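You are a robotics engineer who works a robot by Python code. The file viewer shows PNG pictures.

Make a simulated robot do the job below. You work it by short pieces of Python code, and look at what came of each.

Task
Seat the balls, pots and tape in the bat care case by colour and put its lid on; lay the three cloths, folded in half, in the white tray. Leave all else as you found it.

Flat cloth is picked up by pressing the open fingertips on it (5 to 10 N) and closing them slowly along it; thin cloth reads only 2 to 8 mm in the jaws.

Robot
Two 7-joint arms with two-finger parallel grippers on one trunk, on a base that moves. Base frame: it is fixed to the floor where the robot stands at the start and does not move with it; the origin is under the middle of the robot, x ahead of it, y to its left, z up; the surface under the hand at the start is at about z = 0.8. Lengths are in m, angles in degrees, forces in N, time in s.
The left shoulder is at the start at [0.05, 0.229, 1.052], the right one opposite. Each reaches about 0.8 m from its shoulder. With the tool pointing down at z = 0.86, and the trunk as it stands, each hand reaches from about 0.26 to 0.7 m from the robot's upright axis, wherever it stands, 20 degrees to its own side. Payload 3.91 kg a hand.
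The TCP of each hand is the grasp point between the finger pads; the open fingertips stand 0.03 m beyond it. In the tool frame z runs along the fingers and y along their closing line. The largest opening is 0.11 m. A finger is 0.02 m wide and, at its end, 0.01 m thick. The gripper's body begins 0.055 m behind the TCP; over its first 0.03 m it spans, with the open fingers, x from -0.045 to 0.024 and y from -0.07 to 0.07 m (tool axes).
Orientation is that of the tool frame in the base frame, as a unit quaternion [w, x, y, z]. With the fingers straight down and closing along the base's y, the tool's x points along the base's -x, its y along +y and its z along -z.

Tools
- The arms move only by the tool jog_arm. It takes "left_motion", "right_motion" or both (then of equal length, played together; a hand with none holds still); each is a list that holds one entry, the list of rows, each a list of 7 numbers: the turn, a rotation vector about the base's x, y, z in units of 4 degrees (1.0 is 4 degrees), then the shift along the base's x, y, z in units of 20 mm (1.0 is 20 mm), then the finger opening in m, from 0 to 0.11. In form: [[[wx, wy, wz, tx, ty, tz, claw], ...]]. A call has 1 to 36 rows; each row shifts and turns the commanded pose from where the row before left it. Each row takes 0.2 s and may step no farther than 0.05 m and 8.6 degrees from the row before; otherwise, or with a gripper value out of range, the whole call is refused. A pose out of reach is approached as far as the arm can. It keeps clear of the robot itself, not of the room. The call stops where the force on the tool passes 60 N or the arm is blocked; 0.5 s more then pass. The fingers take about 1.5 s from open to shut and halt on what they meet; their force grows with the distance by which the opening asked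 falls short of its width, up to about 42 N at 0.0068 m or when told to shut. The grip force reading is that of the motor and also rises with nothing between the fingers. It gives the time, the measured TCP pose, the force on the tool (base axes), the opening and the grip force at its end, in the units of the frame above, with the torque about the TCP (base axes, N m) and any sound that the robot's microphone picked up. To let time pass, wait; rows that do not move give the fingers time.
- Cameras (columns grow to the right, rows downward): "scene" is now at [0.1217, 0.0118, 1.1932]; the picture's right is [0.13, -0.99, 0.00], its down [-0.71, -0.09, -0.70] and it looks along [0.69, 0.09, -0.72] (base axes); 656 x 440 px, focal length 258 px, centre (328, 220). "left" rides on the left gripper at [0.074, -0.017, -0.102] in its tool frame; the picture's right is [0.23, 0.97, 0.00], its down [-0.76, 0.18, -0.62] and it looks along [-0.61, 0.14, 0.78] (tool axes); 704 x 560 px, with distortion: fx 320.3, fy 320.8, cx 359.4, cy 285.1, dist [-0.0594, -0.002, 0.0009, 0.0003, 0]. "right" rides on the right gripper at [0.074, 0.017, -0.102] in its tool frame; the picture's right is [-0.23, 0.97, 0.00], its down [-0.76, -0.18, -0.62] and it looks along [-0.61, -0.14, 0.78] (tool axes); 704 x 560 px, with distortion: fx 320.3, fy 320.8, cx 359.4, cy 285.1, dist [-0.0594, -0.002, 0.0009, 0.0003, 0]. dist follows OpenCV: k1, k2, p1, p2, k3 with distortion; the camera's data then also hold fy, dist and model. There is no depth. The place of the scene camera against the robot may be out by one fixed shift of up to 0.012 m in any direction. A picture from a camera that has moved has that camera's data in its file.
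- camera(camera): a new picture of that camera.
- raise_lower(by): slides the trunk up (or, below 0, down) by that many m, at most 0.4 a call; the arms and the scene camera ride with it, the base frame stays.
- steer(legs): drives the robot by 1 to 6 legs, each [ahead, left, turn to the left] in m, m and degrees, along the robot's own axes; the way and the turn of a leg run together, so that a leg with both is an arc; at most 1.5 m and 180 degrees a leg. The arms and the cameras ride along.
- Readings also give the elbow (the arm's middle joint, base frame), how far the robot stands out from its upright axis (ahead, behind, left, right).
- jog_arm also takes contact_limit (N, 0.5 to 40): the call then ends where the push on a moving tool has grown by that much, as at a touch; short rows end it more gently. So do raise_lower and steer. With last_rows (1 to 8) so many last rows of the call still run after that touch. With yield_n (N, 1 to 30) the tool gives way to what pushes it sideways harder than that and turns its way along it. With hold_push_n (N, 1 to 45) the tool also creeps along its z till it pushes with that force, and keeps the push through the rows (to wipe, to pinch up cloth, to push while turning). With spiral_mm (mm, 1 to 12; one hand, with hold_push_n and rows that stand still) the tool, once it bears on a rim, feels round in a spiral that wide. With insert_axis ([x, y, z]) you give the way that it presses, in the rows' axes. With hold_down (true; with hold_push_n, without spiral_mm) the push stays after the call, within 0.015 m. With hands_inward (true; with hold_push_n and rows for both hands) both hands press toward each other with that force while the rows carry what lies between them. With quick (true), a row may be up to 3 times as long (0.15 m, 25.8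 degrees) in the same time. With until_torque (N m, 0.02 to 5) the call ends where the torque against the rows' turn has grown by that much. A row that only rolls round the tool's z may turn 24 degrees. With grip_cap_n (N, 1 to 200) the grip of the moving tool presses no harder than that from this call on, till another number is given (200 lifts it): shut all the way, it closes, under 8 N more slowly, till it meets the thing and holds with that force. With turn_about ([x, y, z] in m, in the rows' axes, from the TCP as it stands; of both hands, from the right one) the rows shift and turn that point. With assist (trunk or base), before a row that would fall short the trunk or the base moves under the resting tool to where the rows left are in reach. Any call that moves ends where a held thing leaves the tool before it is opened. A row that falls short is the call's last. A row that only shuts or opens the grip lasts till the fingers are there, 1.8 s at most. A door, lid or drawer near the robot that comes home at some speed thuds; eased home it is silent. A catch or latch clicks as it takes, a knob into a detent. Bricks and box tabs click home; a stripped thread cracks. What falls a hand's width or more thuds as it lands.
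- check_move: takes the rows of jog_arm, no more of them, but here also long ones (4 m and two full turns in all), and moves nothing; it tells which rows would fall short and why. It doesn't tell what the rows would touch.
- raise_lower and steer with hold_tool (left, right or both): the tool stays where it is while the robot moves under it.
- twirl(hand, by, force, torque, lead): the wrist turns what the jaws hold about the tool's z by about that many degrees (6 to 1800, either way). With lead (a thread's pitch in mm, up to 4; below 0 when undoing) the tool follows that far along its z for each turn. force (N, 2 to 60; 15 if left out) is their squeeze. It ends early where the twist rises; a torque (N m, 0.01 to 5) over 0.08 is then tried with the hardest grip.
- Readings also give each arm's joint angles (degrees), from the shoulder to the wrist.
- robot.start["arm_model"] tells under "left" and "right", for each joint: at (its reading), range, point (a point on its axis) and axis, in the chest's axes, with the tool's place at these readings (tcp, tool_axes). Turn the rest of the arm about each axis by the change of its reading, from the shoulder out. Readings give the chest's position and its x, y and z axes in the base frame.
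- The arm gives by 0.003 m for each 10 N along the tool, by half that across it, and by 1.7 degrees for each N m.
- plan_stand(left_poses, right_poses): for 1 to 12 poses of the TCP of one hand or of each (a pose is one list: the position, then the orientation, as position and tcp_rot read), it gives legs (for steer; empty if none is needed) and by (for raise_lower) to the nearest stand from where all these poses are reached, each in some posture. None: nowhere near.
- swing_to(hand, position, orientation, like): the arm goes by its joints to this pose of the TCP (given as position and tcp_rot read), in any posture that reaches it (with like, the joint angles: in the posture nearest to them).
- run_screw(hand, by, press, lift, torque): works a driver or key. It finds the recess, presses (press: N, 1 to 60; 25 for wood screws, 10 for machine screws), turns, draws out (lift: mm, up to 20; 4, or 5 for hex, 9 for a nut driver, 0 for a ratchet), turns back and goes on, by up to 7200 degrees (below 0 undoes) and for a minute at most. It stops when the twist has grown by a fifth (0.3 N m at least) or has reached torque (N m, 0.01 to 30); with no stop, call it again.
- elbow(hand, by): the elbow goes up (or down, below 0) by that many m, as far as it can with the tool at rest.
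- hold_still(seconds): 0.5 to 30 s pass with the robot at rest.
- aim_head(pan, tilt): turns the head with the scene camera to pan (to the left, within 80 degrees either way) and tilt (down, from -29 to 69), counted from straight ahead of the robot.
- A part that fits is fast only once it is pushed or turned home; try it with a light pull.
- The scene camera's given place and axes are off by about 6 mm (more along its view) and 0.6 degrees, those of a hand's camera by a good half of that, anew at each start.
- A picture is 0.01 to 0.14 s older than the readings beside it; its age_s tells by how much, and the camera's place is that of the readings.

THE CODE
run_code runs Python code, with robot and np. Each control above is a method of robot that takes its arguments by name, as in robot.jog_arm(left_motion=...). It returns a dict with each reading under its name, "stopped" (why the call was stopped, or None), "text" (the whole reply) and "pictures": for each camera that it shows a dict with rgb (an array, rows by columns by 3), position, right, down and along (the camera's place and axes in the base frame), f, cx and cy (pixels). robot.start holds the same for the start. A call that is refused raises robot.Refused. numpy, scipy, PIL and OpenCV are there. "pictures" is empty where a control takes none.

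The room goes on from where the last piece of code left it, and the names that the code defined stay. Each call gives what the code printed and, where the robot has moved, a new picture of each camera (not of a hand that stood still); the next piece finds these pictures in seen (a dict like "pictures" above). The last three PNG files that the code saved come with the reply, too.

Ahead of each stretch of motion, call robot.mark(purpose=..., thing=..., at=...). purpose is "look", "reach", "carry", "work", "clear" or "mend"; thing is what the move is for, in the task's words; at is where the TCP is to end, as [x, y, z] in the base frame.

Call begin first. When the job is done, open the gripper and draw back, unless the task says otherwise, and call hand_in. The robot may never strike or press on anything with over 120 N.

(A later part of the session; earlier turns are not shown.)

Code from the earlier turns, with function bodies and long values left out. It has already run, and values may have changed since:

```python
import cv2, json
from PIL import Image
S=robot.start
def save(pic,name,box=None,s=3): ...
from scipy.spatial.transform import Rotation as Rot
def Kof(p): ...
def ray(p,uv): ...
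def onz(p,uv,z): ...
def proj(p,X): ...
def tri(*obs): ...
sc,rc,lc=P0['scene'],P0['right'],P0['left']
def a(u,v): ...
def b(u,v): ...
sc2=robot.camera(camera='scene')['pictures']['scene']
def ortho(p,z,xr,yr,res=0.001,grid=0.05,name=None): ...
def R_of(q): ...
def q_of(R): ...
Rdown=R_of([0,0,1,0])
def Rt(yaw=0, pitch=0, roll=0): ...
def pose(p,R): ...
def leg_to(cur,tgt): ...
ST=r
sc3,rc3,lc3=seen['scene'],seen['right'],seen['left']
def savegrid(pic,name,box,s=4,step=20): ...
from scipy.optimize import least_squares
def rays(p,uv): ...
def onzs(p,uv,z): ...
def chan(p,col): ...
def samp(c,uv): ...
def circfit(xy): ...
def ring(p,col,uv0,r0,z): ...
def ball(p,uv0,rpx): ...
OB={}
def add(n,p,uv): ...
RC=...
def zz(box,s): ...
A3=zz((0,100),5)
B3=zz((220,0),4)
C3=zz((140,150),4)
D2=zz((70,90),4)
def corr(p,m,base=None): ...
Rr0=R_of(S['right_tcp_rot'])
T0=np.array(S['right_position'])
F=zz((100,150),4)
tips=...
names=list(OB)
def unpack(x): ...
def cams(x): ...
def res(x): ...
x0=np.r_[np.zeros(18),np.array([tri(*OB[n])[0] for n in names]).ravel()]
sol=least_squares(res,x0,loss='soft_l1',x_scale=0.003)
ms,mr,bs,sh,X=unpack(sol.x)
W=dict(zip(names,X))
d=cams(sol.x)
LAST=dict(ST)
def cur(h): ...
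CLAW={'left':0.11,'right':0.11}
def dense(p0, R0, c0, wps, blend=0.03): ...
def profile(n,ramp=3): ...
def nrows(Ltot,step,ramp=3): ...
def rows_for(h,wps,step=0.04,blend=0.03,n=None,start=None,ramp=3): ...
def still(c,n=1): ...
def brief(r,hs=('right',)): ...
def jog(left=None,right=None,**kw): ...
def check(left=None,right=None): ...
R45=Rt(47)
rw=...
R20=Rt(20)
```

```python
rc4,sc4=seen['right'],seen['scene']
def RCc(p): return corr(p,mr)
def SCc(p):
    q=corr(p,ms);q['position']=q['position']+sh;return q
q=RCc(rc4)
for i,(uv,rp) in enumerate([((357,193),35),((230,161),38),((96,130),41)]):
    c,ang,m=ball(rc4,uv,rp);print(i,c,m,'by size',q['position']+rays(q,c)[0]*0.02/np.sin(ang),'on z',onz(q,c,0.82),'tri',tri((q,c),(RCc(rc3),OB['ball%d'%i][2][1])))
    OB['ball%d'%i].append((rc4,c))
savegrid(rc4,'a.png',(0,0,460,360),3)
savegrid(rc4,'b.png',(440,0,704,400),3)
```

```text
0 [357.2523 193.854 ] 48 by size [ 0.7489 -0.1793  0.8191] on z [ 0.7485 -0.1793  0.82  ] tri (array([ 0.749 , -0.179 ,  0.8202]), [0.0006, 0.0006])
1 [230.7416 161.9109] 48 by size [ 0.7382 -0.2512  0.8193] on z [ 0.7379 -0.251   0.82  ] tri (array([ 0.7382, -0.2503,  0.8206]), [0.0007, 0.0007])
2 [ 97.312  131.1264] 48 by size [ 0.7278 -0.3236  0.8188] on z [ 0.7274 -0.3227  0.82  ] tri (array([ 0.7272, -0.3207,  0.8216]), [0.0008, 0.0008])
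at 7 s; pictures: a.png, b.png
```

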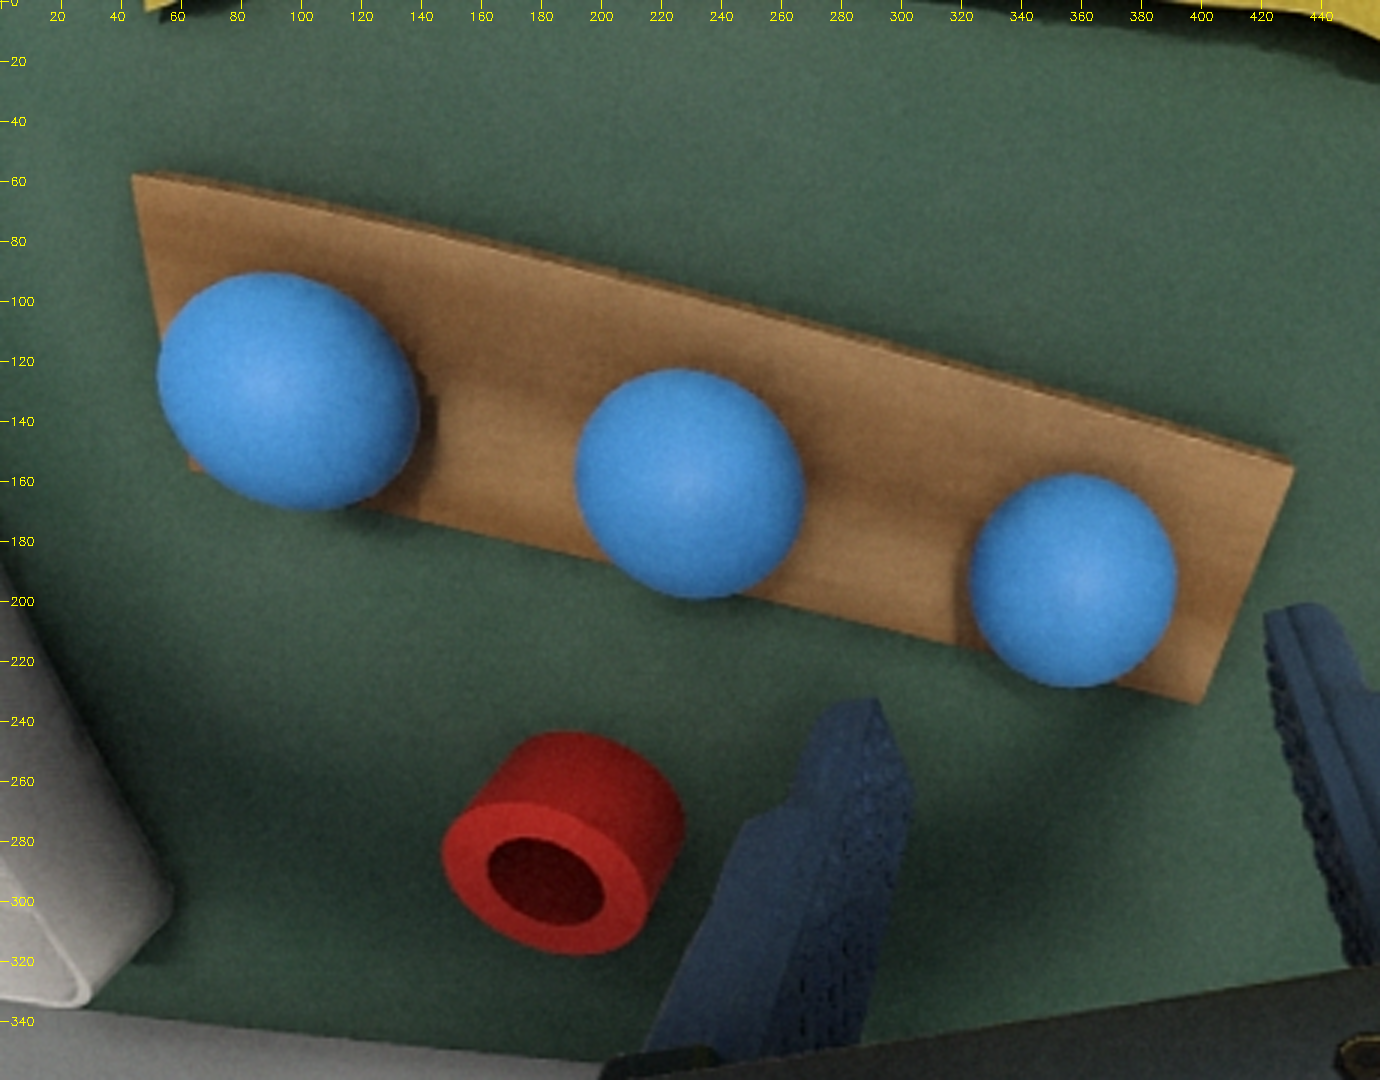

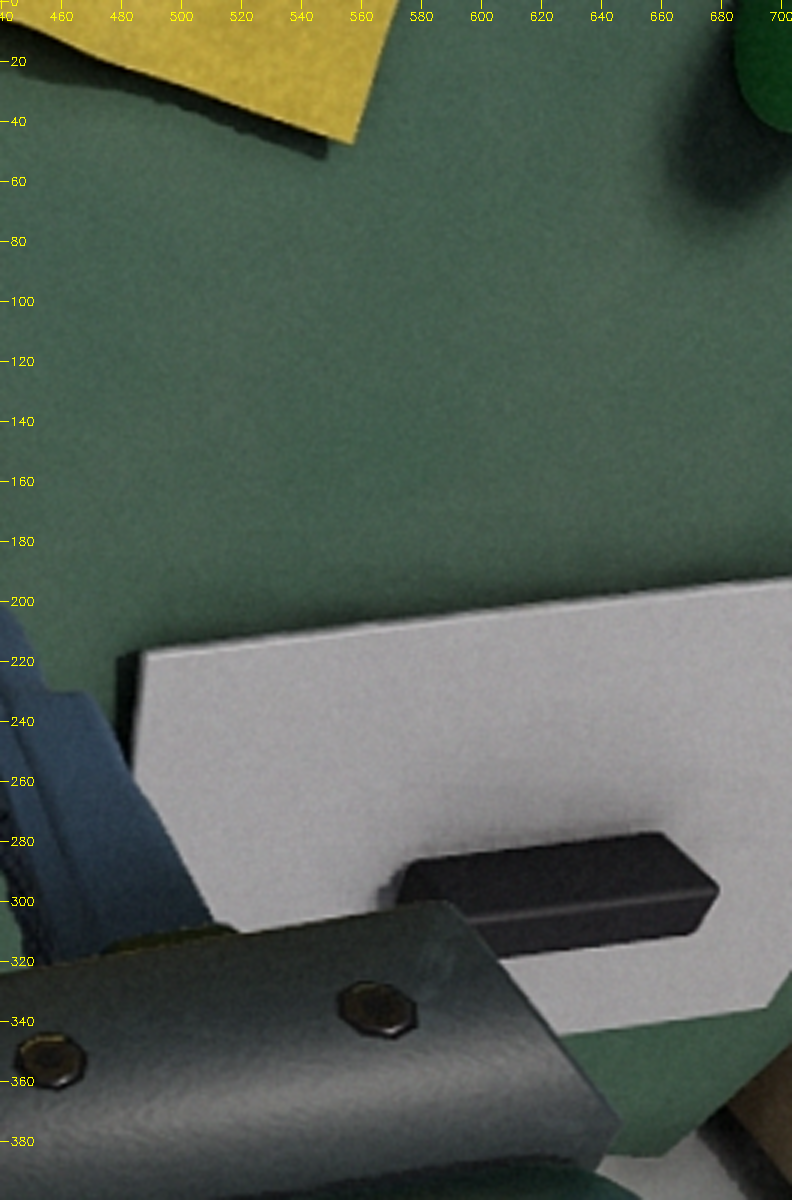

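```python
robot.mark(purpose="reach",thing="first ball",at=[0.7488,-0.1792,0.843])
r=jog(right=rows_for('right',[((0.7488,-0.1792,0.843),R20,0.054)],step=0.02)+still(0.054)+still(0.0),grip_cap_n=8)
```

```text
t 9.4 stopped: None
  right p [0.7482, -0.1789, 0.8435] rpy [-0.3  0.1 19.9] F [0.1, 0.0, 0.0] T [-0.01, 0.0, 0.0] w 0.0356 g 5.0 
    q [96.9, 66.5, -102.3, 94.2, -87.9, 84.1, -142.6] elb [0.57, -0.4179, 1.065]
  >> right joints allow a turn about the tool's z of: [310.0, -30.0]
at 9 s; pictures: scene, right
```

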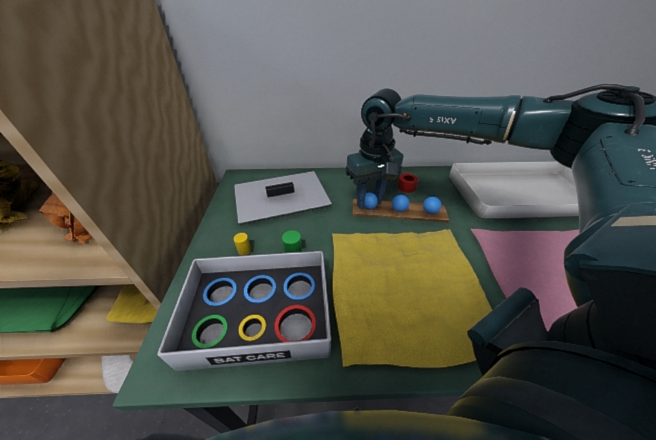

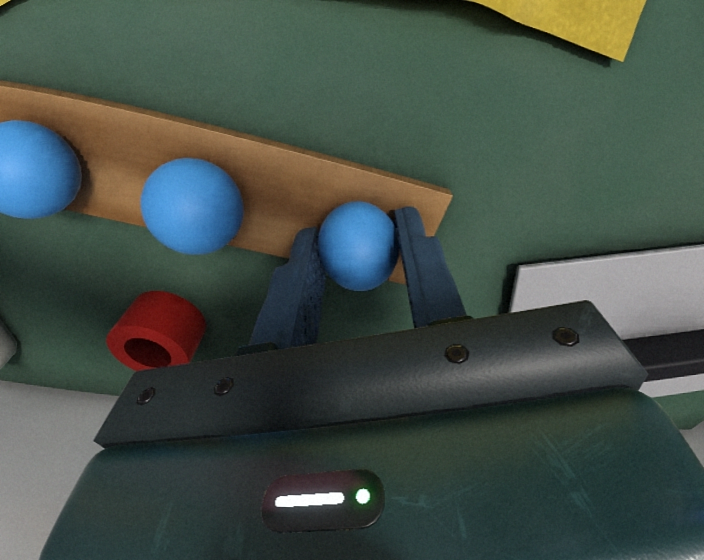

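```python
robot.mark(purpose="carry",thing="first ball",at=[0.52,0.111,0.852])
r=jog(right=rows_for('right',[((0.7482,-0.1789,0.925),),((0.52,0.111,0.93),R45),((0.52,0.111,0.885),)]))
rc5=seen_r=r['pictures'].get('right')
print(r['pictures'].keys())
```

```text
t 13.2 stopped: None
  right p [0.5202, 0.1106, 0.884] rpy [ 0.   0.1 47. ] F [0.3, 0.0, 0.0] T [-0.01, 0.03, 0.0] w 0.0336 g 8.4 
    q [99.8, 19.6, -97.1, 101.3, -81.5, 84.5, -116.3] elb [0.6079, -0.176, 1.0999]
  >> right joints allow a turn about the tool's z of: [320.0, -50.0]
dict_keys([])
at 13 s; pictures: scene, right
```

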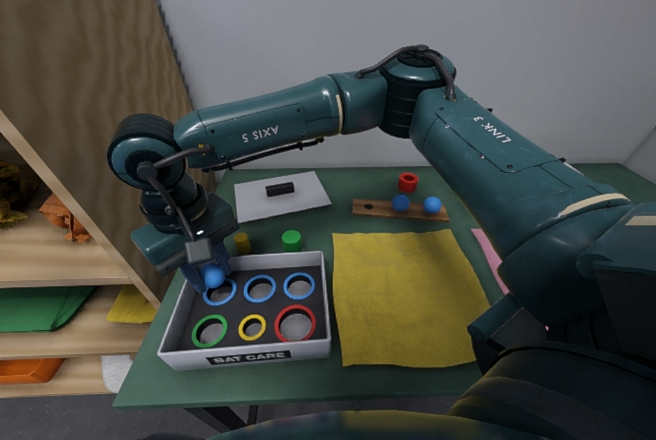

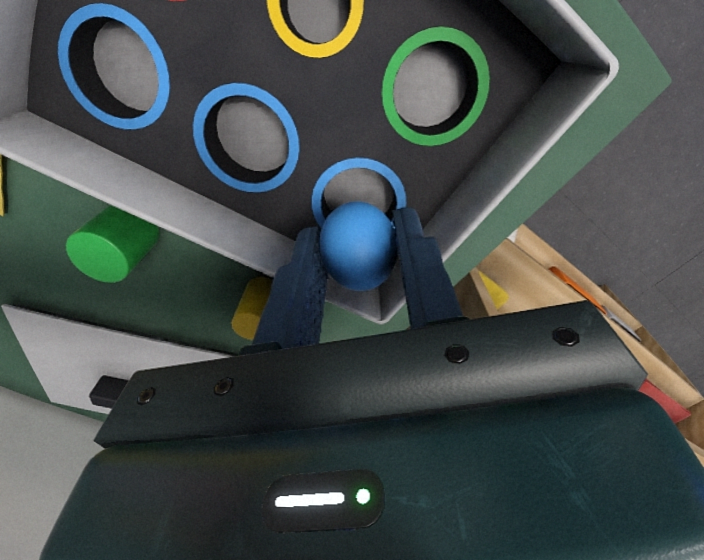

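```python
rc5=seen['right'];q5=RCc(rc5)
def rings(q,ns,z):
    out={}
    for n in ns:
        try:
            C,r_,w,e,m=ring(q,RC[n][0],proj(q,[W[n][0],W[n][1],z])[0],RC[n][1],z);print(n,C,round(r_,4),round(w,4),round(e,5),m,'d',C[:2]-W[n][:2]);out[n]=C
        except Exception as e: print(n,'fail',e)
    return out
for z in (0.817,0.821):
    o=rings(q5,['bL','bM','bR','g','y'],z);print(np.linalg.norm(o['bL']-o['bR'])/2)
for n in ['bL','bM','bR','g','y']:
    print(n,tri((q5,proj(q5,o[n])[0]),(RCc(rc3),OB[n][-1][1])))
T,Rr=cur('right')
im=cv2.resize(rc5['rgb'],None,fx=4,fy=4,interpolation=cv2.INTER_CUBIC)
def drawsph(im,q,C,r,s=4,col=(255,0,0)):
    v=C-q['position'];d_=np.linalg.norm(v);v/=d_;e1=np.cross(v,[0,1,0.3]);e1/=np.linalg.norm(e1);e2=np.cross(v,e1)
    t=np.linspace(0,2*np.pi,60)[:,None];pts=C-v*r*r/d_+r*np.sqrt(1-(r/d_)**2)*(np.cos(t)*e1+np.sin(t)*e2)
    for uv in proj(q,pts): cv2.circle(im,(int((uv[0]+.5)*s),int((uv[1]+.5)*s)),1,col,-1)
drawsph(im,q5,T+Rr.apply([0,0,0.0235]),0.02)
Image.fromarray(im[500:1400,1000:1900]).save('a.png')
```

```text
bL [0.5213 0.1112 0.817 ] 0.0242 0.005 2e-05 29 d [0.0013 0.0001]
bM [0.5241 0.0444 0.817 ] 0.0241 0.0048 3e-05 68 d [ 0.0013 -0.0004]
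bR [ 0.527  -0.0223  0.817 ] 0.0241 0.005 4e-05 59 d [ 0.0012 -0.0007]
g [0.4534 0.1083 0.817 ] 0.0223 0.0048 3e-05 70 d [0.0009 0.0001]
y [0.4561 0.0455 0.817 ] 0.0173 0.005 2e-05 37 d [ 0.0009 -0.0003]
0.06684207780425834
bL [0.5197 0.1102 0.821 ] 0.0236 0.0048 2e-05 29 d [-0.0002 -0.001 ]
bM [0.5225 0.0449 0.821 ] 0.0236 0.0048 3e-05 68 d [-0.0003  0.0002]
bR [ 0.5254 -0.0202  0.821 ] 0.0236 0.0048 4e-05 58 d [-0.0005  0.0014]
g [0.4535 0.1073 0.821 ] 0.0218 0.0048 3e-05 70 d [ 0.0009 -0.0009]
y [0.4561 0.046  0.821 ] 0.0168 0.0048 2e-05 37 d [0.0009 0.0002]
0.06526125109620265
bL (array([0.5194, 0.1098, 0.8217]), [0.0002, 0.0002])
bM (array([0.5226, 0.0446, 0.8202]), [0.0003, 0.0003])
bR (array([ 0.5257, -0.0212,  0.8196]), [0.0003, 0.0003])
g (array([0.4533, 0.1065, 0.8237]), [0.0003, 0.0003])
y (array([0.4558, 0.0457, 0.8196]), [0.0004, 0.0004])
at 13 s; pictures: a.png
```

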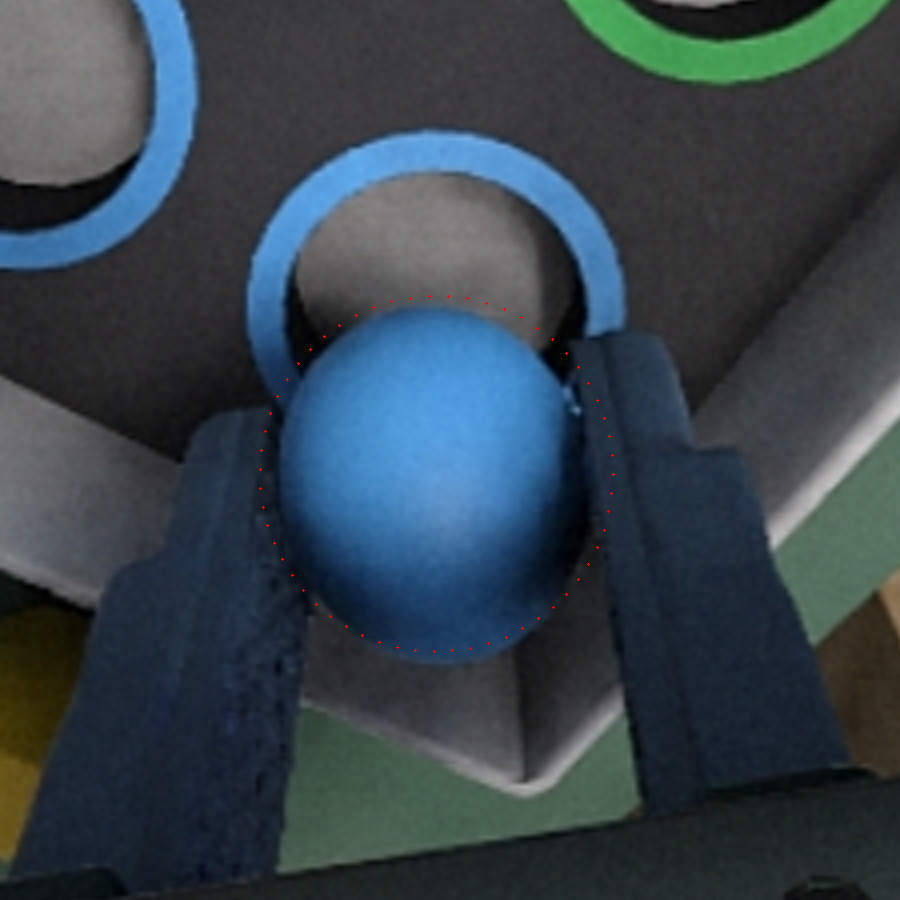

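```python
robot.mark(purpose="carry",thing="first ball",at=[0.5195,0.1098,0.851])
r=jog(right=rows_for('right',[((0.5195,0.1098,0.8515),R45)],step=0.008),contact_limit=3)
```

```text
t 15.1 stopped: None
  right p [0.5194, 0.1084, 0.8515] rpy [ 0.   0.1 47. ] F [0.1, -0.2, 0.2] T [0.02, 0.02, 0.0] w 0.0336 g 8.1 
    q [96.8, 19.7, -99.4, 101.9, -85.1, 81.8, -115.6] elb [0.61, -0.1751, 1.0831]
  >> right joints allow a turn about the tool's z of: [290.0, -50.0]
at 15 s; pictures: scene, right
```

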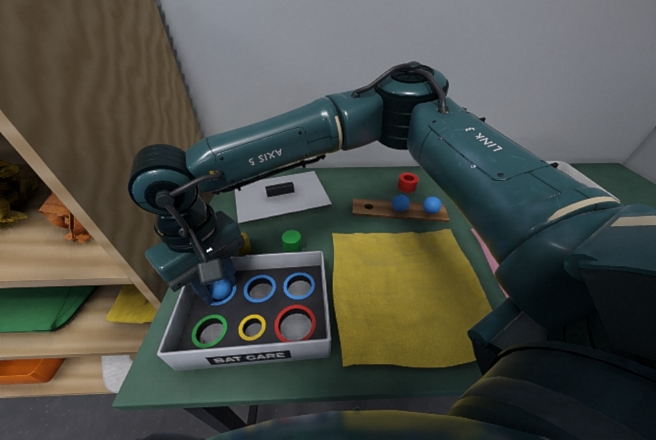

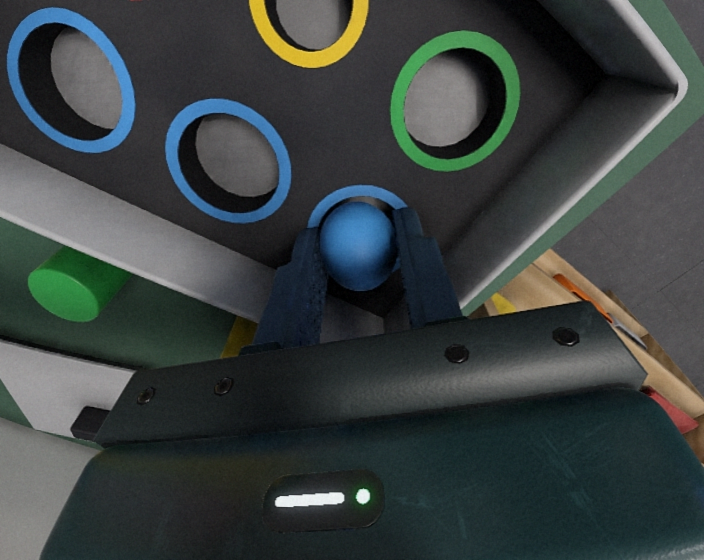

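```python
rc6=seen['right'];q6=RCc(rc6)
o6=rings(q6,['bM','bR','g','y'],0.819)
for n in o6: print(n,tri((q5,proj(q5,o[n])[0]),(q6,proj(q6,o6[n])[0])))
robot.mark(purpose="clear",thing="first ball",at=[0.5194,0.1084,0.91])
r=jog(right=still(0.046))
R15=Rt(15)
robot.mark(purpose="reach",thing="second ball",at=[0.738,-0.251,0.843])
r=jog(right=rows_for('right',[((0.5194,0.1084,0.915),None,0.046),((0.738,-0.251,0.915),R15,0.056),((0.738,-0.251,0.843),)])+still(0.056))
```

```text
bM [0.5233 0.0446 0.819 ] 0.0238 0.0048 3e-05 65 d [ 0.0005 -0.0002]
bR [ 0.5262 -0.0214  0.819 ] 0.0238 0.0048 3e-05 51 d [0.0004 0.0003]
g [0.4535 0.1077 0.819 ] 0.022 0.0048 2e-05 71 d [ 0.0009 -0.0005]
y [0.4562 0.0457 0.819 ] 0.0171 0.0048 2e-05 36 d [ 0.0009 -0.0002]
bM (array([0.5232, 0.0447, 0.8193]), [0.0001, 0.0001])
bR (array([ 0.5259, -0.0209,  0.8197]), [0.0, 0.0])
g (array([0.4534, 0.1082, 0.8175]), [0.0, 0.0])
y (array([0.4561, 0.0467, 0.8264]), [0.0, 0.0])
t 15.6 stopped: None
  right p [0.5196, 0.1095, 0.8514] rpy [ 0.   0.1 47. ] F [0.1, -0.2, 0.2] T [0.01, 0.01, 0.0] w 0.0456 g 0.0 
    q [96.7, 19.5, -99.4, 101.7, -85.1, 81.8, -115.6] elb [0.609, -0.1738, 1.0831]
  >> right joints allow a turn about the tool's z of: [290.0, -50.0]
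t 19.3 stopped: None
  right p [0.7384, -0.2512, 0.8425] rpy [ 0.   0.  15.1] F [0.0, -0.1, 0.0] T [0.01, 0.0, 0.01] w 0.0546 g 0.1 
    q [98.2, 78.2, -102.8, 98.4, -89.0, 85.0, -144.9] elb [0.5312, -0.4679, 1.0581]
  >> right joints allow a turn about the tool's z of: [310.0, -20.0]
at 19 s; pictures: scene, right
```

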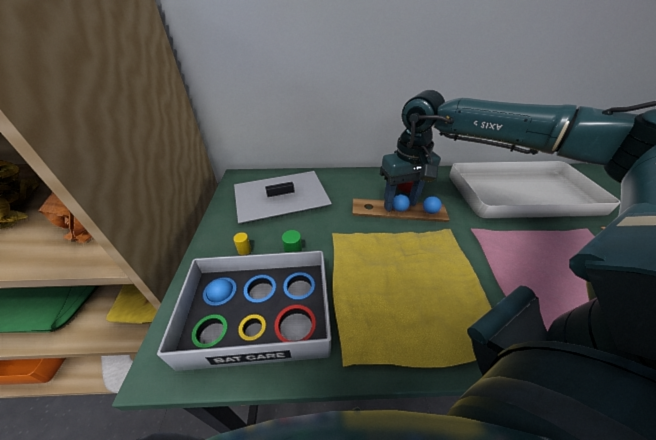

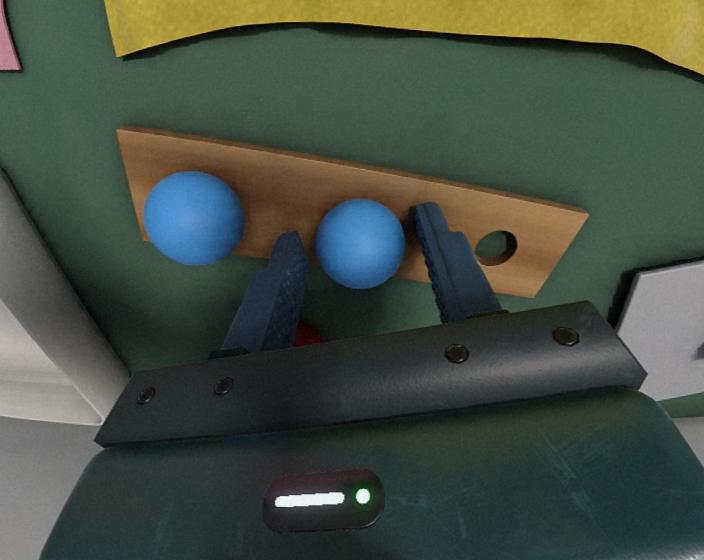

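```python
sc7,rc7=seen['scene'],seen['right']
def inhand(p,uv,rp):
    q=RCc(p);c,ang,m=ball(p,uv,rp);X=q['position']+rays(q,c)[0]*0.02/np.sin(ang);T,Rr=cur('right');return X,Rr.inv().apply(X-T)
print(inhand(rc7,(360,243),45));print(inhand(rc7,(195,218),48))
robot.mark(purpose="reach",thing="second ball",at=[0.738,-0.251,0.843])
r=jog(right=still(0.0),grip_cap_n=6)
robot.mark(purpose="carry",thing="second ball",at=[0.523,0.0445,0.8515])
p0=cur('right')[0]
r=jog(right=rows_for('right',[((p0[0],p0[1],0.925),),((0.523,0.0445,0.93),R45),((0.523,0.0445,0.87),)]))
```

```text
(array([ 0.7379, -0.2509,  0.82  ]), array([0.0004, 0.0004, 0.0225]))
(array([ 0.7275, -0.3231,  0.8195]), array([ 0.0292, -0.0666,  0.023 ]))
t 21.7 stopped: None
  right p [0.7383, -0.251, 0.8432] rpy [ 0.   0.  15.1] F [0.0, -0.1, 0.0] T [0.01, 0.0, 0.0] w 0.035 g 5.2 
    q [98.2, 78.2, -102.7, 98.4, -89.0, 85.1, -144.9] elb [0.5309, -0.468, 1.0591]
  >> right joints allow a turn about the tool's z of: [310.0, -20.0]
t 25.1 stopped: None
  right p [0.5228, 0.0441, 0.8697] rpy [ 0.2 -0.2 47. ] F [0.1, -0.1, 0.1] T [0.01, 0.01, 0.0] w 0.0349 g 5.0 
    q [99.7, 31.6, -99.0, 114.9, -84.2, 82.7, -114.8] elb [0.6171, -0.24, 1.094]
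  >> right joints allow a turn about the tool's z of: [290.0, -50.0]
at 25 s; pictures: scene, right
```

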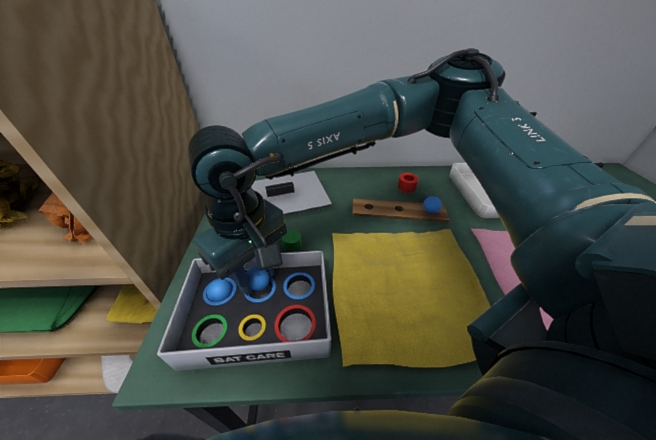

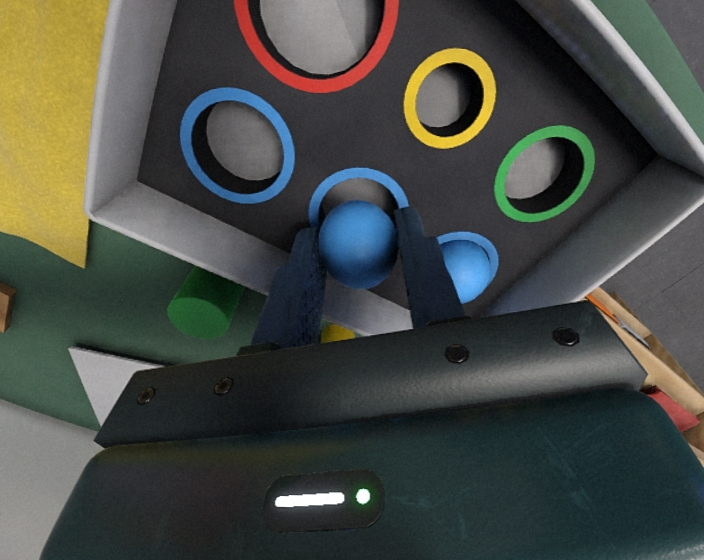

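```python
rc8=seen['right'];q8=RCc(rc8)
o8=rings(q8,['bM','bR','g','y','r'],0.819)
assert np.linalg.norm(o8['bM'][:2]-[0.5232,0.0446])<0.002
robot.mark(purpose="carry",thing="second ball",at=[0.5232,0.0447,0.8515])
r=jog(right=rows_for('right',[((o8['bM'][0],o8['bM'][1],0.8515),R45)],step=0.008),contact_limit=3)
assert r['stopped'] is None
p0=cur('right')[0]
robot.mark(purpose="clear",thing="second ball",at=[p0[0],p0[1],0.915])
r=jog(right=still(0.046))
R10=Rt(10)
robot.mark(purpose="reach",thing="third ball",at=[0.7275,-0.3231,0.843])
r=jog(right=rows_for('right',[((p0[0],p0[1],0.915),None,0.046),((0.7275,-0.3231,0.915),R10,0.056),((0.7275,-0.3231,0.843),)])+still(0.056))
```

```text
bM [0.5232 0.0446 0.819 ] 0.0239 0.0048 3e-05 30 d [ 0.0004 -0.0002]
bR [ 0.5261 -0.0214  0.819 ] 0.0238 0.0048 2e-05 67 d [0.0002 0.0003]
g [0.4533 0.1079 0.819 ] 0.0221 0.0048 3e-05 67 d [ 0.0008 -0.0003]
y [0.456  0.0458 0.819 ] 0.0171 0.0048 3e-05 72 d [ 0.0008 -0.    ]
r [ 0.4588 -0.0183  0.819 ] 0.0281 0.0047 3e-05 37 d [0.0007 0.0003]
t 26.5 stopped: None
  right p [0.5228, 0.0441, 0.8517] rpy [-0.2  0.2 47. ] F [0.0, -0.1, 0.0] T [0.01, -0.01, 0.0] w 0.0349 g 4.9 
    q [97.9, 31.1, -100.5, 114.5, -86.4, 81.7, -114.5] elb [0.6181, -0.237, 1.0849]
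  >> right joints allow a turn about the tool's z of: [290.0, -50.0]
t 27.0 stopped: None
  right p [0.5228, 0.0441, 0.8516] rpy [-0.2  0.2 47. ] F [-0.2, -0.1, -0.1] T [0.01, -0.03, 0.0] w 0.0458 g 0.0 
    q [97.9, 31.1, -100.5, 114.5, -86.4, 81.7, -114.5] elb [0.6181, -0.237, 1.0849]
  >> right joints allow a turn about the tool's z of: [290.0, -50.0]
t 30.6 stopped: None
  right p [0.7283, -0.3235, 0.8429] rpy [ 0.1 -0.5  9.9] F [0.0, -0.1, 0.1] T [0.01, 0.0, 0.0] w 0.055 g 0.1 
    q [95.9, 88.8, -99.4, 99.6, -90.6, 86.2, -149.1] elb [0.4871, -0.5039, 1.0509]
  >> right joints allow a turn about the tool's z of: [320.0, -20.0]
at 31 s; pictures: scene, right
```

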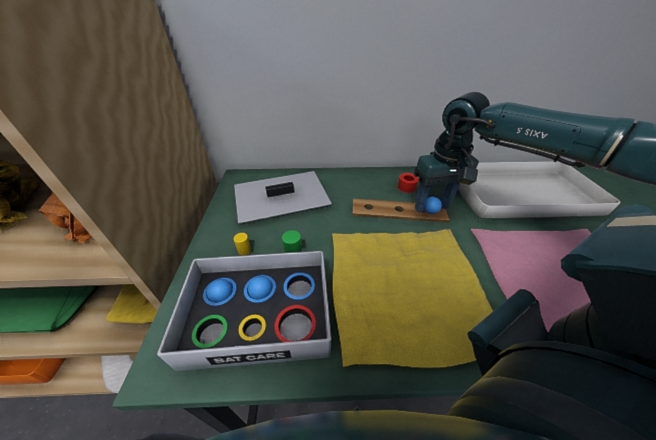

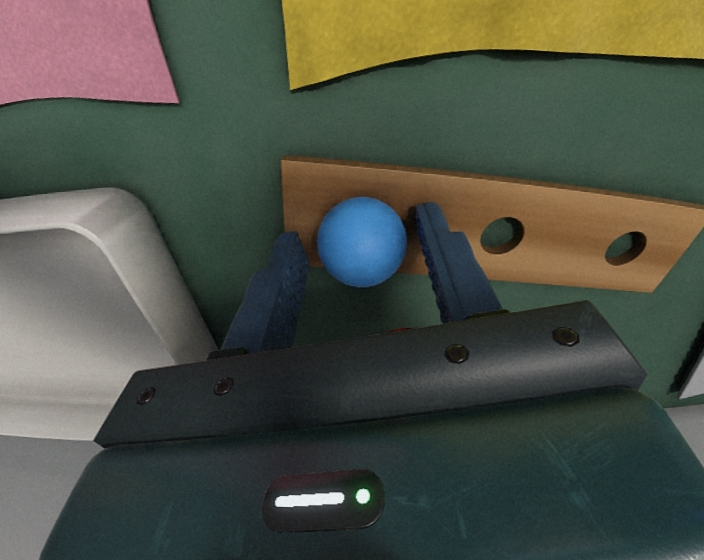

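```python
sc9,rc9=seen['scene'],seen['right']
X,off=inhand(rc9,(362,241),45);print(X,off)
robot.mark(purpose="reach",thing="third ball",at=[0.7275,-0.3231,0.843])
r=jog(right=still(0.0),grip_cap_n=6)
tg=np.array([0.5262,-0.0213,0])-R45.apply([off[0],0,0])
robot.mark(purpose="carry",thing="third ball",at=[tg[0],tg[1],0.8515])
p0=cur('right')[0]
r=jog(right=rows_for('right',[((p0[0],p0[1],0.925),),((tg[0],tg[1],0.93),R45),((tg[0],tg[1],0.866),)]))
r=jog(right=rows_for('right',[((tg[0],tg[1],0.8515),R45)],step=0.008),contact_limit=3)
```

```text
[ 0.7274 -0.3222  0.82  ] [0.0009 0.0014 0.0229]
t 32.5 stopped: None
  right p [0.7278, -0.3231, 0.8431] rpy [ 0.1 -0.5 10. ] F [0.0, -0.2, 0.2] T [0.02, 0.0, 0.0] w 0.0349 g 8.2 
    q [95.9, 88.9, -99.3, 99.9, -90.6, 86.2, -149.0] elb [0.487, -0.505, 1.0511]
  >> right joints allow a turn about the tool's z of: [320.0, -20.0]
t 35.9 stopped: None
  right p [0.526, -0.0206, 0.8656] rpy [-0.1  0.2 47. ] F [0.2, -0.1, -0.1] T [0.01, 0.01, 0.0] w 0.0344 g 6.2 
    q [100.6, 43.7, -100.7, 125.4, -85.7, 83.0, -116.3] elb [0.6131, -0.3059, 1.0919]
  >> right joints allow a turn about the tool's z of: [290.0, -50.0]
t 36.8 stopped: None
  right p [0.5275, -0.0208, 0.8517] rpy [-0.2  0.2 47. ] F [-0.1, -0.1, 0.0] T [0.01, -0.01, 0.0] w 0.0344 g 6.0 
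    q [98.9, 43.7, -101.8, 125.2, -87.9, 81.9, -116.3] elb [0.614, -0.305, 1.084]
  >> right joints allow a turn about the tool's z of: [290.0, -50.0]
at 37 s; pictures: scene, right
```

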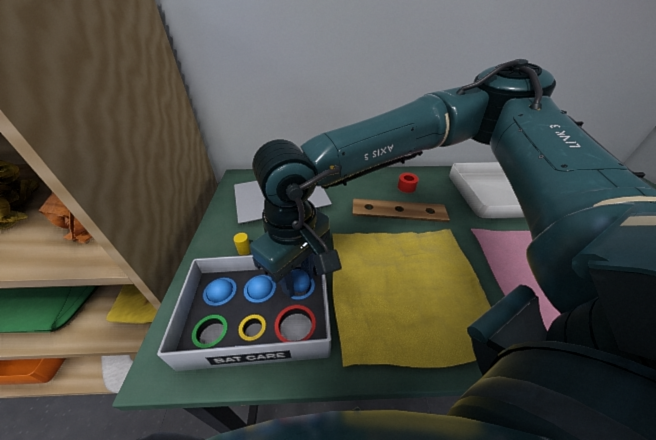

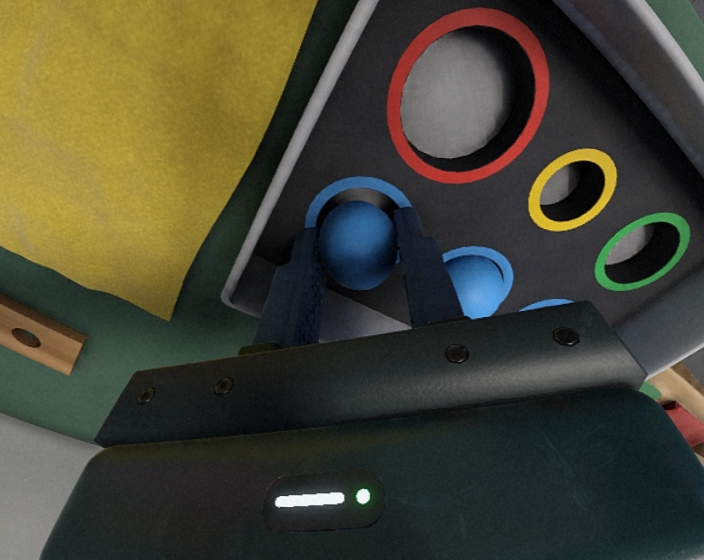

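```python
rc10=seen['right']
from scipy.spatial import ConvexHull
def cylpts(c,n=48):
    t=np.linspace(0,2*np.pi,n,endpoint=False);x,y,r_,z0,z1=c
    top=np.stack([x+r_*np.cos(t),y+r_*np.sin(t),np.full(n,z1)],1);bot=top.copy();bot[:,2]=z0
    return top,bot
def drawcyl(q,c,s=6,pad=20):
    top,bot=cylpts(c);uv=proj(q,np.r_[top,bot])
    lo=np.maximum(uv.min(0).astype(int)-pad,0);hi=uv.max(0).astype(int)+pad
    im=cv2.resize(q['rgb'][lo[1]:hi[1],lo[0]:hi[0]],None,fx=s,fy=s,interpolation=cv2.INTER_CUBIC)
    im=(255*(im/255.)**0.7).astype('u1')
    for u in uv: cv2.circle(im,(int((u[0]-lo[0]+.5)*s),int((u[1]-lo[1]+.5)*s)),1,(255,0,255),-1)
    return im
def mosaic(ims,name,H=500):
    Image.fromarray(np.concatenate([cv2.resize(i,(int(i.shape[1]*H/i.shape[0]),H),interpolation=cv2.INTER_AREA) for i in ims],1)).save(name)
def chroma(p,col):
    f=cv2.GaussianBlur(p['rgb'].astype('f4'),(0,0),0.6)+4;R,G,B=f[...,0],f[...,1],f[...,2];s=R+G+B
    return {'green':(G-(R+B)/2)/s,'yellow':(R-B)/s,'red':(R-G)/s}[col]
def silh(q,c,col,w=5):
    top,bot=cylpts(c);uv=proj(q,np.r_[top,bot]);h=uv[ConvexHull(uv).vertices];ch=chroma(q,col);pts=[]
    lum=cv2.GaussianBlur(q['rgb'].astype('f4'),(0,0),0.6)
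    for i in range(len(h)):
        p1,p2=h[i],h[(i+1)%len(h)];d=p2-p1;L=np.linalg.norm(d);nrm=np.array([d[1],-d[0]])/L
        for f in np.linspace(0,1,max(1,int(L/3)),endpoint=False)+0.5/max(1,int(L/3)):
            rr=np.linspace(-w,w,41);P=p1+f*d+rr[:,None]*nrm;s=samp(ch,P)
            if np.isnan(s).any() or s[0]-s[-1]<0.08: continue
            g=np.sqrt(sum(np.gradient(samp(lum[...,k],P))**2 for k in range(3)));g*=(np.gradient(s)<0)
            pts.append(P[np.argmax(g)])
    return np.array(pts)
def fitcyl(qs,c,col,fix={},ws=(7,4,3)):
    c=np.array(c,float);free=[i for i in range(5) if i not in fix]
    for i,v in fix.items(): c[i]=v
    for w in ws:
        E=[silh(q,c,col,w) for q in qs]
        def f(x):
            cc=c.copy();cc[free]=x;o=[]
            for q,e in zip(qs,E):
                if len(e)==0: continue
                eq=ConvexHull(proj(q,np.concatenate(cylpts(cc,96)))).equations
                o+=list((e@eq[:,:2].T+eq[:,2]).max(1))
            return np.array(o)
        s=least_squares(f,c[free],loss='cauchy',f_scale=0.5,x_scale=0.001,diff_step=1e-5);c[free]=s.x
    print(col,c,np.median(np.abs(s.fun)),len(s.fun));return c
qs=[RCc(p) for p in (rc3,rc5,rc6,rc8)]
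cg=fitcyl(qs,[0.6255,-0.0038,0.018,0.798,0.834],'green');mosaic([drawcyl(q,cg) for q in qs],'a.png',400)
qs=[RCc(p) for p in (rc3,rc5)]+[SCc(sc4)]
cy=fitcyl(qs,[0.6268,0.0947,0.013,0.798,0.835],'yellow',fix={3:cg[3]});mosaic([drawcyl(q,cy) for q in qs],'b.png',400)
qs=[RCc(p) for p in (rc3,rc4)]+[SCc(sc4)]
ct=fitcyl(qs,[0.835,-0.295,0.024,0.797,0.826],'red');mosaic([drawcyl(q,ct) for q in qs],'c.png',400)
```

```text
green [ 0.6243 -0.0034  0.0177  0.7973  0.8374] 0.3723410860124545 238
yellow [0.6255 0.0942 0.0128 0.7973 0.8376] 0.3360893065809307 159
red [ 0.8366 -0.2972  0.0242  0.7942  0.8242] 0.3659850314261348 182
at 37 s; pictures: a.png, b.png, c.png
```

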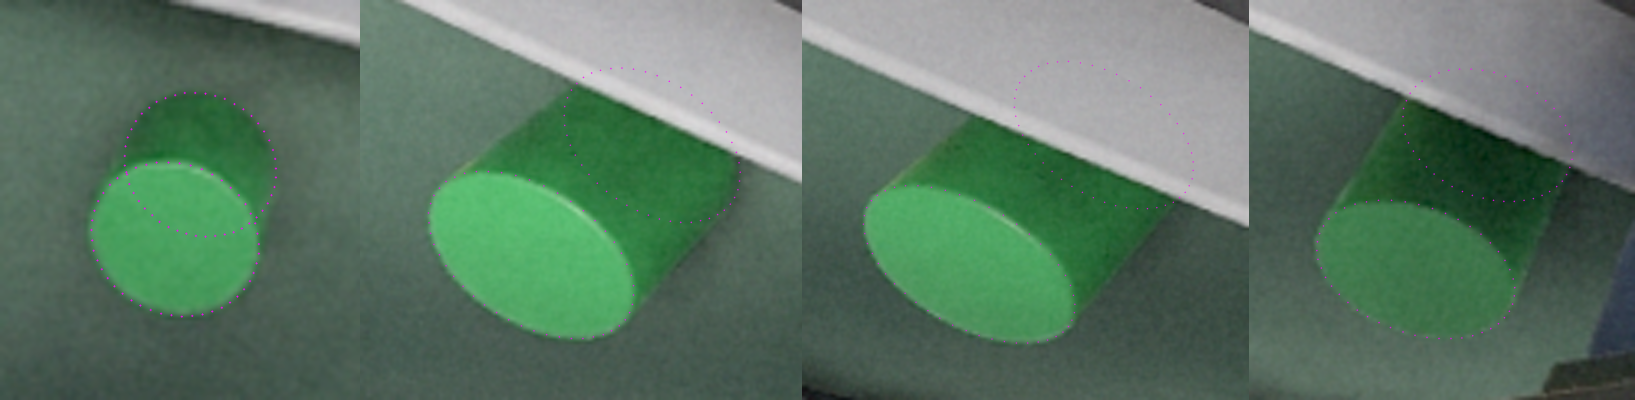

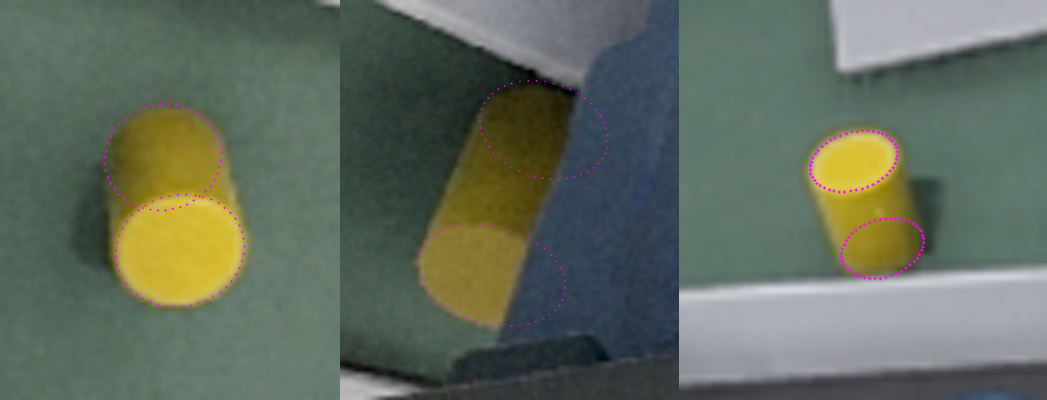

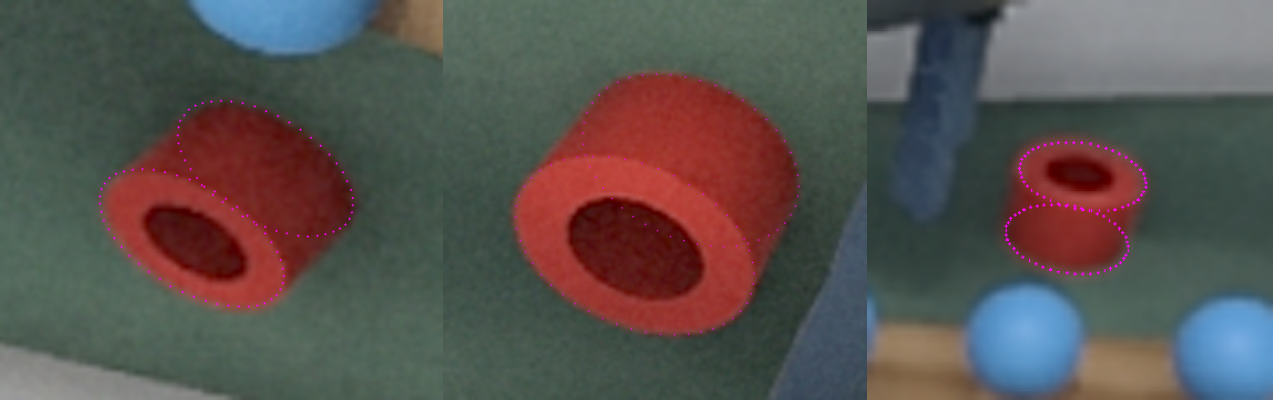

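```python
p0=cur('right')[0]
robot.mark(purpose="clear",thing="third ball",at=[p0[0],p0[1],0.905])
r=jog(right=still(0.046))
robot.mark(purpose="reach",thing="green pot",at=[cg[0],cg[1],0.8515])
r=jog(right=rows_for('right',[((p0[0],p0[1],0.912),None,0.046),((cg[0],cg[1],0.912),R45,0.054),((cg[0],cg[1],0.8515),)],step=0.035,blend=0.022)+still(0.054))
```

```text
t 37.4 stopped: None
  right p [0.5275, -0.0207, 0.8517] rpy [-0.2  0.2 47. ] F [0.0, 0.0, 0.1] T [0.0, 0.0, 0.0] w 0.0464 g 0.1 
    q [98.9, 43.7, -101.9, 125.2, -87.9, 81.9, -116.3] elb [0.614, -0.305, 1.084]
  >> right joints allow a turn about the tool's z of: [290.0, -50.0]
t 39.8 stopped: None
  right p [0.6235, -0.0034, 0.8517] rpy [ 0.   0.1 47. ] F [0.1, 0.0, 0.1] T [0.0, 0.01, 0.0] w 0.0534 g 0.0 
    q [98.7, 43.0, -102.4, 106.0, -85.6, 82.1, -135.0] elb [0.614, -0.3009, 1.0821]
  >> right joints allow a turn about the tool's z of: [320.0, -30.0]
at 40 s; pictures: scene, right
```

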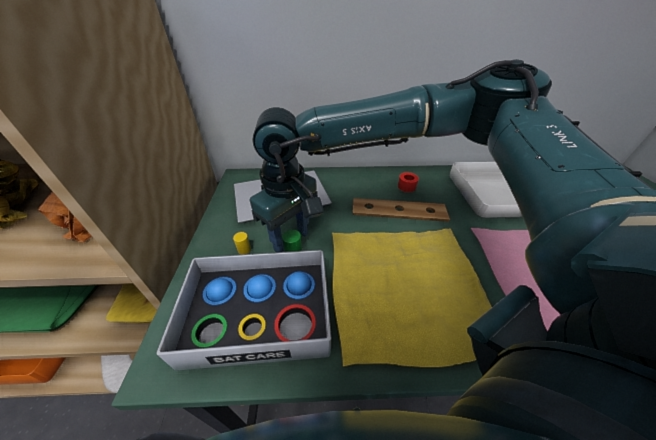

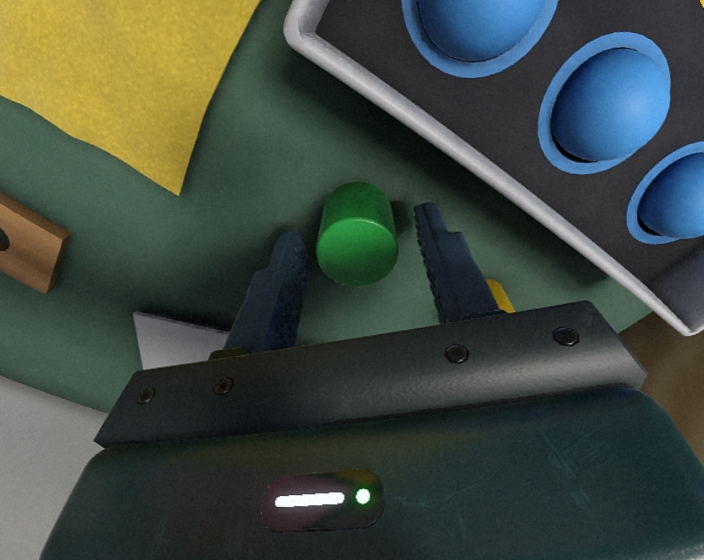

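```python
rc11=seen['right'];q=RCc(rc11)
c2=fitcyl([q],cg,'green',fix={3:cg[3],4:cg[4]},ws=(6,3));mosaic([drawcyl(q,c2)],'a.png',400)
T,Rr=cur('right');off=Rr.inv().apply(np.r_[c2[:2],T[2]]-T);print(off)
assert abs(off[0])<0.003
robot.mark(purpose="reach",thing="green pot",at=[cg[0],cg[1],0.8515])
r=jog(right=still(0.0),grip_cap_n=12)
tg=np.array([0.4534,0.1079,0])-R45.apply([off[0],0,0])
robot.mark(purpose="carry",thing="green pot",at=[tg[0],tg[1],0.855])
p0=cur('right')[0]
r=jog(right=rows_for('right',[((p0[0],p0[1],0.935),),((tg[0],tg[1],0.935),R45),((tg[0],tg[1],0.881),)],step=0.035,blend=0.025))
```

```text
green [ 0.6239 -0.0042  0.0177  0.7973  0.8374] 0.508411607287826 73
[ 0.0003 -0.0008 -0.    ]
t 41.6 stopped: None
  right p [0.6236, -0.0036, 0.8516] rpy [ 0.1 -0.  47. ] F [0.3, -0.3, 0.3] T [-0.02, -0.01, 0.01] w 0.035 g 10.9 
    q [98.5, 43.2, -102.3, 106.1, -85.7, 82.0, -135.0] elb [0.614, -0.302, 1.0809]
  >> right joints allow a turn about the tool's z of: [320.0, -30.0]
t 44.5 stopped: None
  right p [0.4536, 0.1082, 0.8802] rpy [ 0.2 -0.2 47. ] F [-0.1, -0.1, -0.2] T [0.0, -0.01, 0.0] w 0.035 g 10.4 
    q [102.1, 14.9, -98.4, 109.4, -80.8, 81.2, -104.0] elb [0.5982, -0.152, 1.112]
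  >> right joints allow a turn about the tool's z of: [320.0, -60.0]
at 44 s; pictures: scene, right, a.png
```

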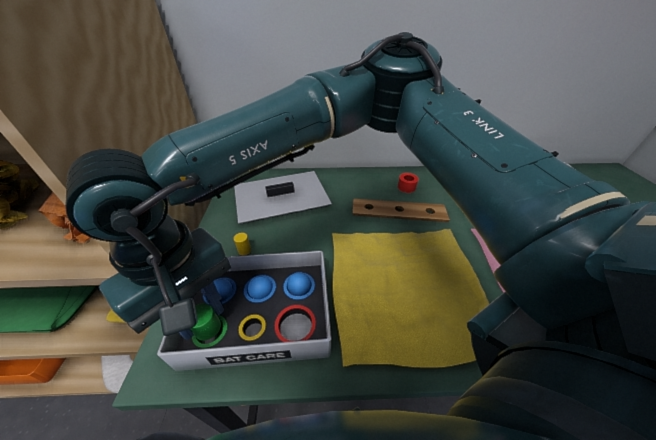

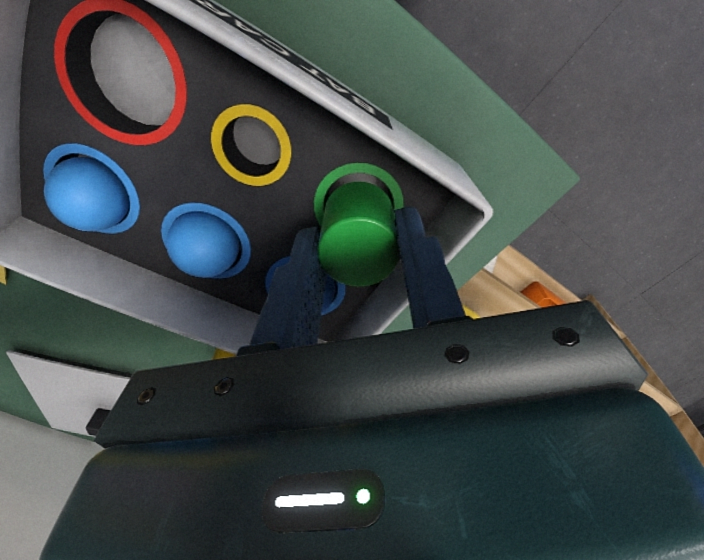

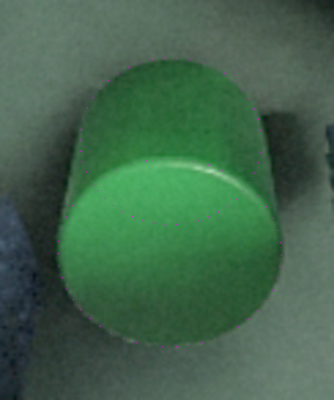

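```python
rc12=seen['right'];q=RCc(rc12)
o12=rings(q,['g','y','r'],0.819)
T,Rr=cur('right');dz=T[2]-0.8516
c3=fitcyl([q],[T[0],T[1],0.0177,cg[3]+dz,cg[4]+dz],'green',fix={2:0.0177,3:cg[3]+dz,4:cg[4]+dz},ws=(4,3));mosaic([drawcyl(q,c3)],'a.png',700)
print(c3[:2]-o12['g'][:2])
```

```text
g fail too many indices for array: array is 1-dimensional, but 2 were indexed
y [0.4565 0.0461 0.819 ] 0.0171 0.0048 3e-05 72 d [0.0013 0.0002]
r [ 0.4593 -0.018   0.819 ] 0.0281 0.0047 3e-05 56 d [0.0012 0.0006]
green [0.4536 0.1081 0.0177 0.8259 0.866 ] 0.6814244346447254 61
Traceback (most recent call last):
  File "code25", line 6, in <module>
    print(c3[:2]-o12['g'][:2])
                 ~~~^^^^^
KeyError: 'g'
at 44 s; pictures: a.png
```

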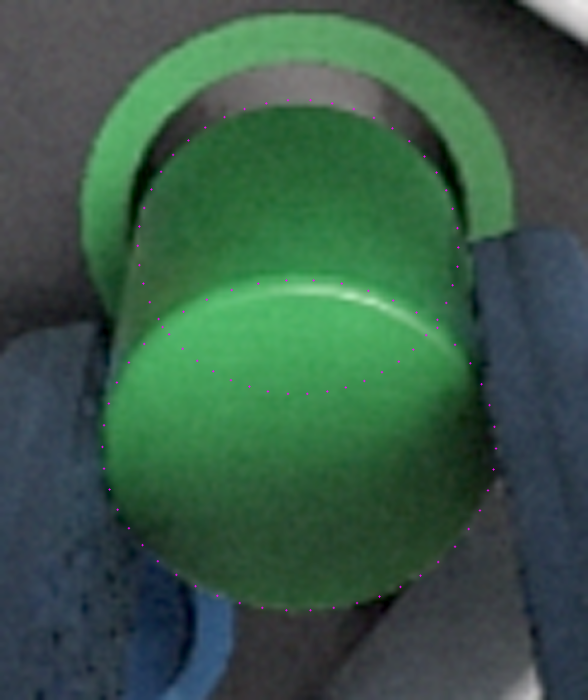

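```python
robot.mark(purpose="carry",thing="green pot",at=[0.4537,0.1082,0.854])
r=jog(right=rows_for('right',[((0.4537,0.1082,0.852),R45)],step=0.004,ramp=2),contact_limit=3)
```

```text
t 46.9 stopped: stopped in row 9 (right hand): the force on the tool changed by as much as was asked; the commanded pose now lies on the row's line, as far along as the tool got
  right p [0.4538, 0.1083, 0.8559] rpy [ 0.  0. 47.] F [-0.2, -0.1, 0.4] T [0.0, 0.01, 0.0] w 0.035 g 9.9 
    q [99.7, 14.4, -100.5, 109.3, -83.7, 79.4, -103.6] elb [0.6001, -0.1492, 1.0989]
  >> right joints allow a turn about the tool's z of: [280.0, -60.0]
  >> stopped in row 9 (right hand): the force on the tool changed by as much as was asked; the commanded pose now lies on the row's line, as far along as the tool got
at 47 s; pictures: scene, right
```

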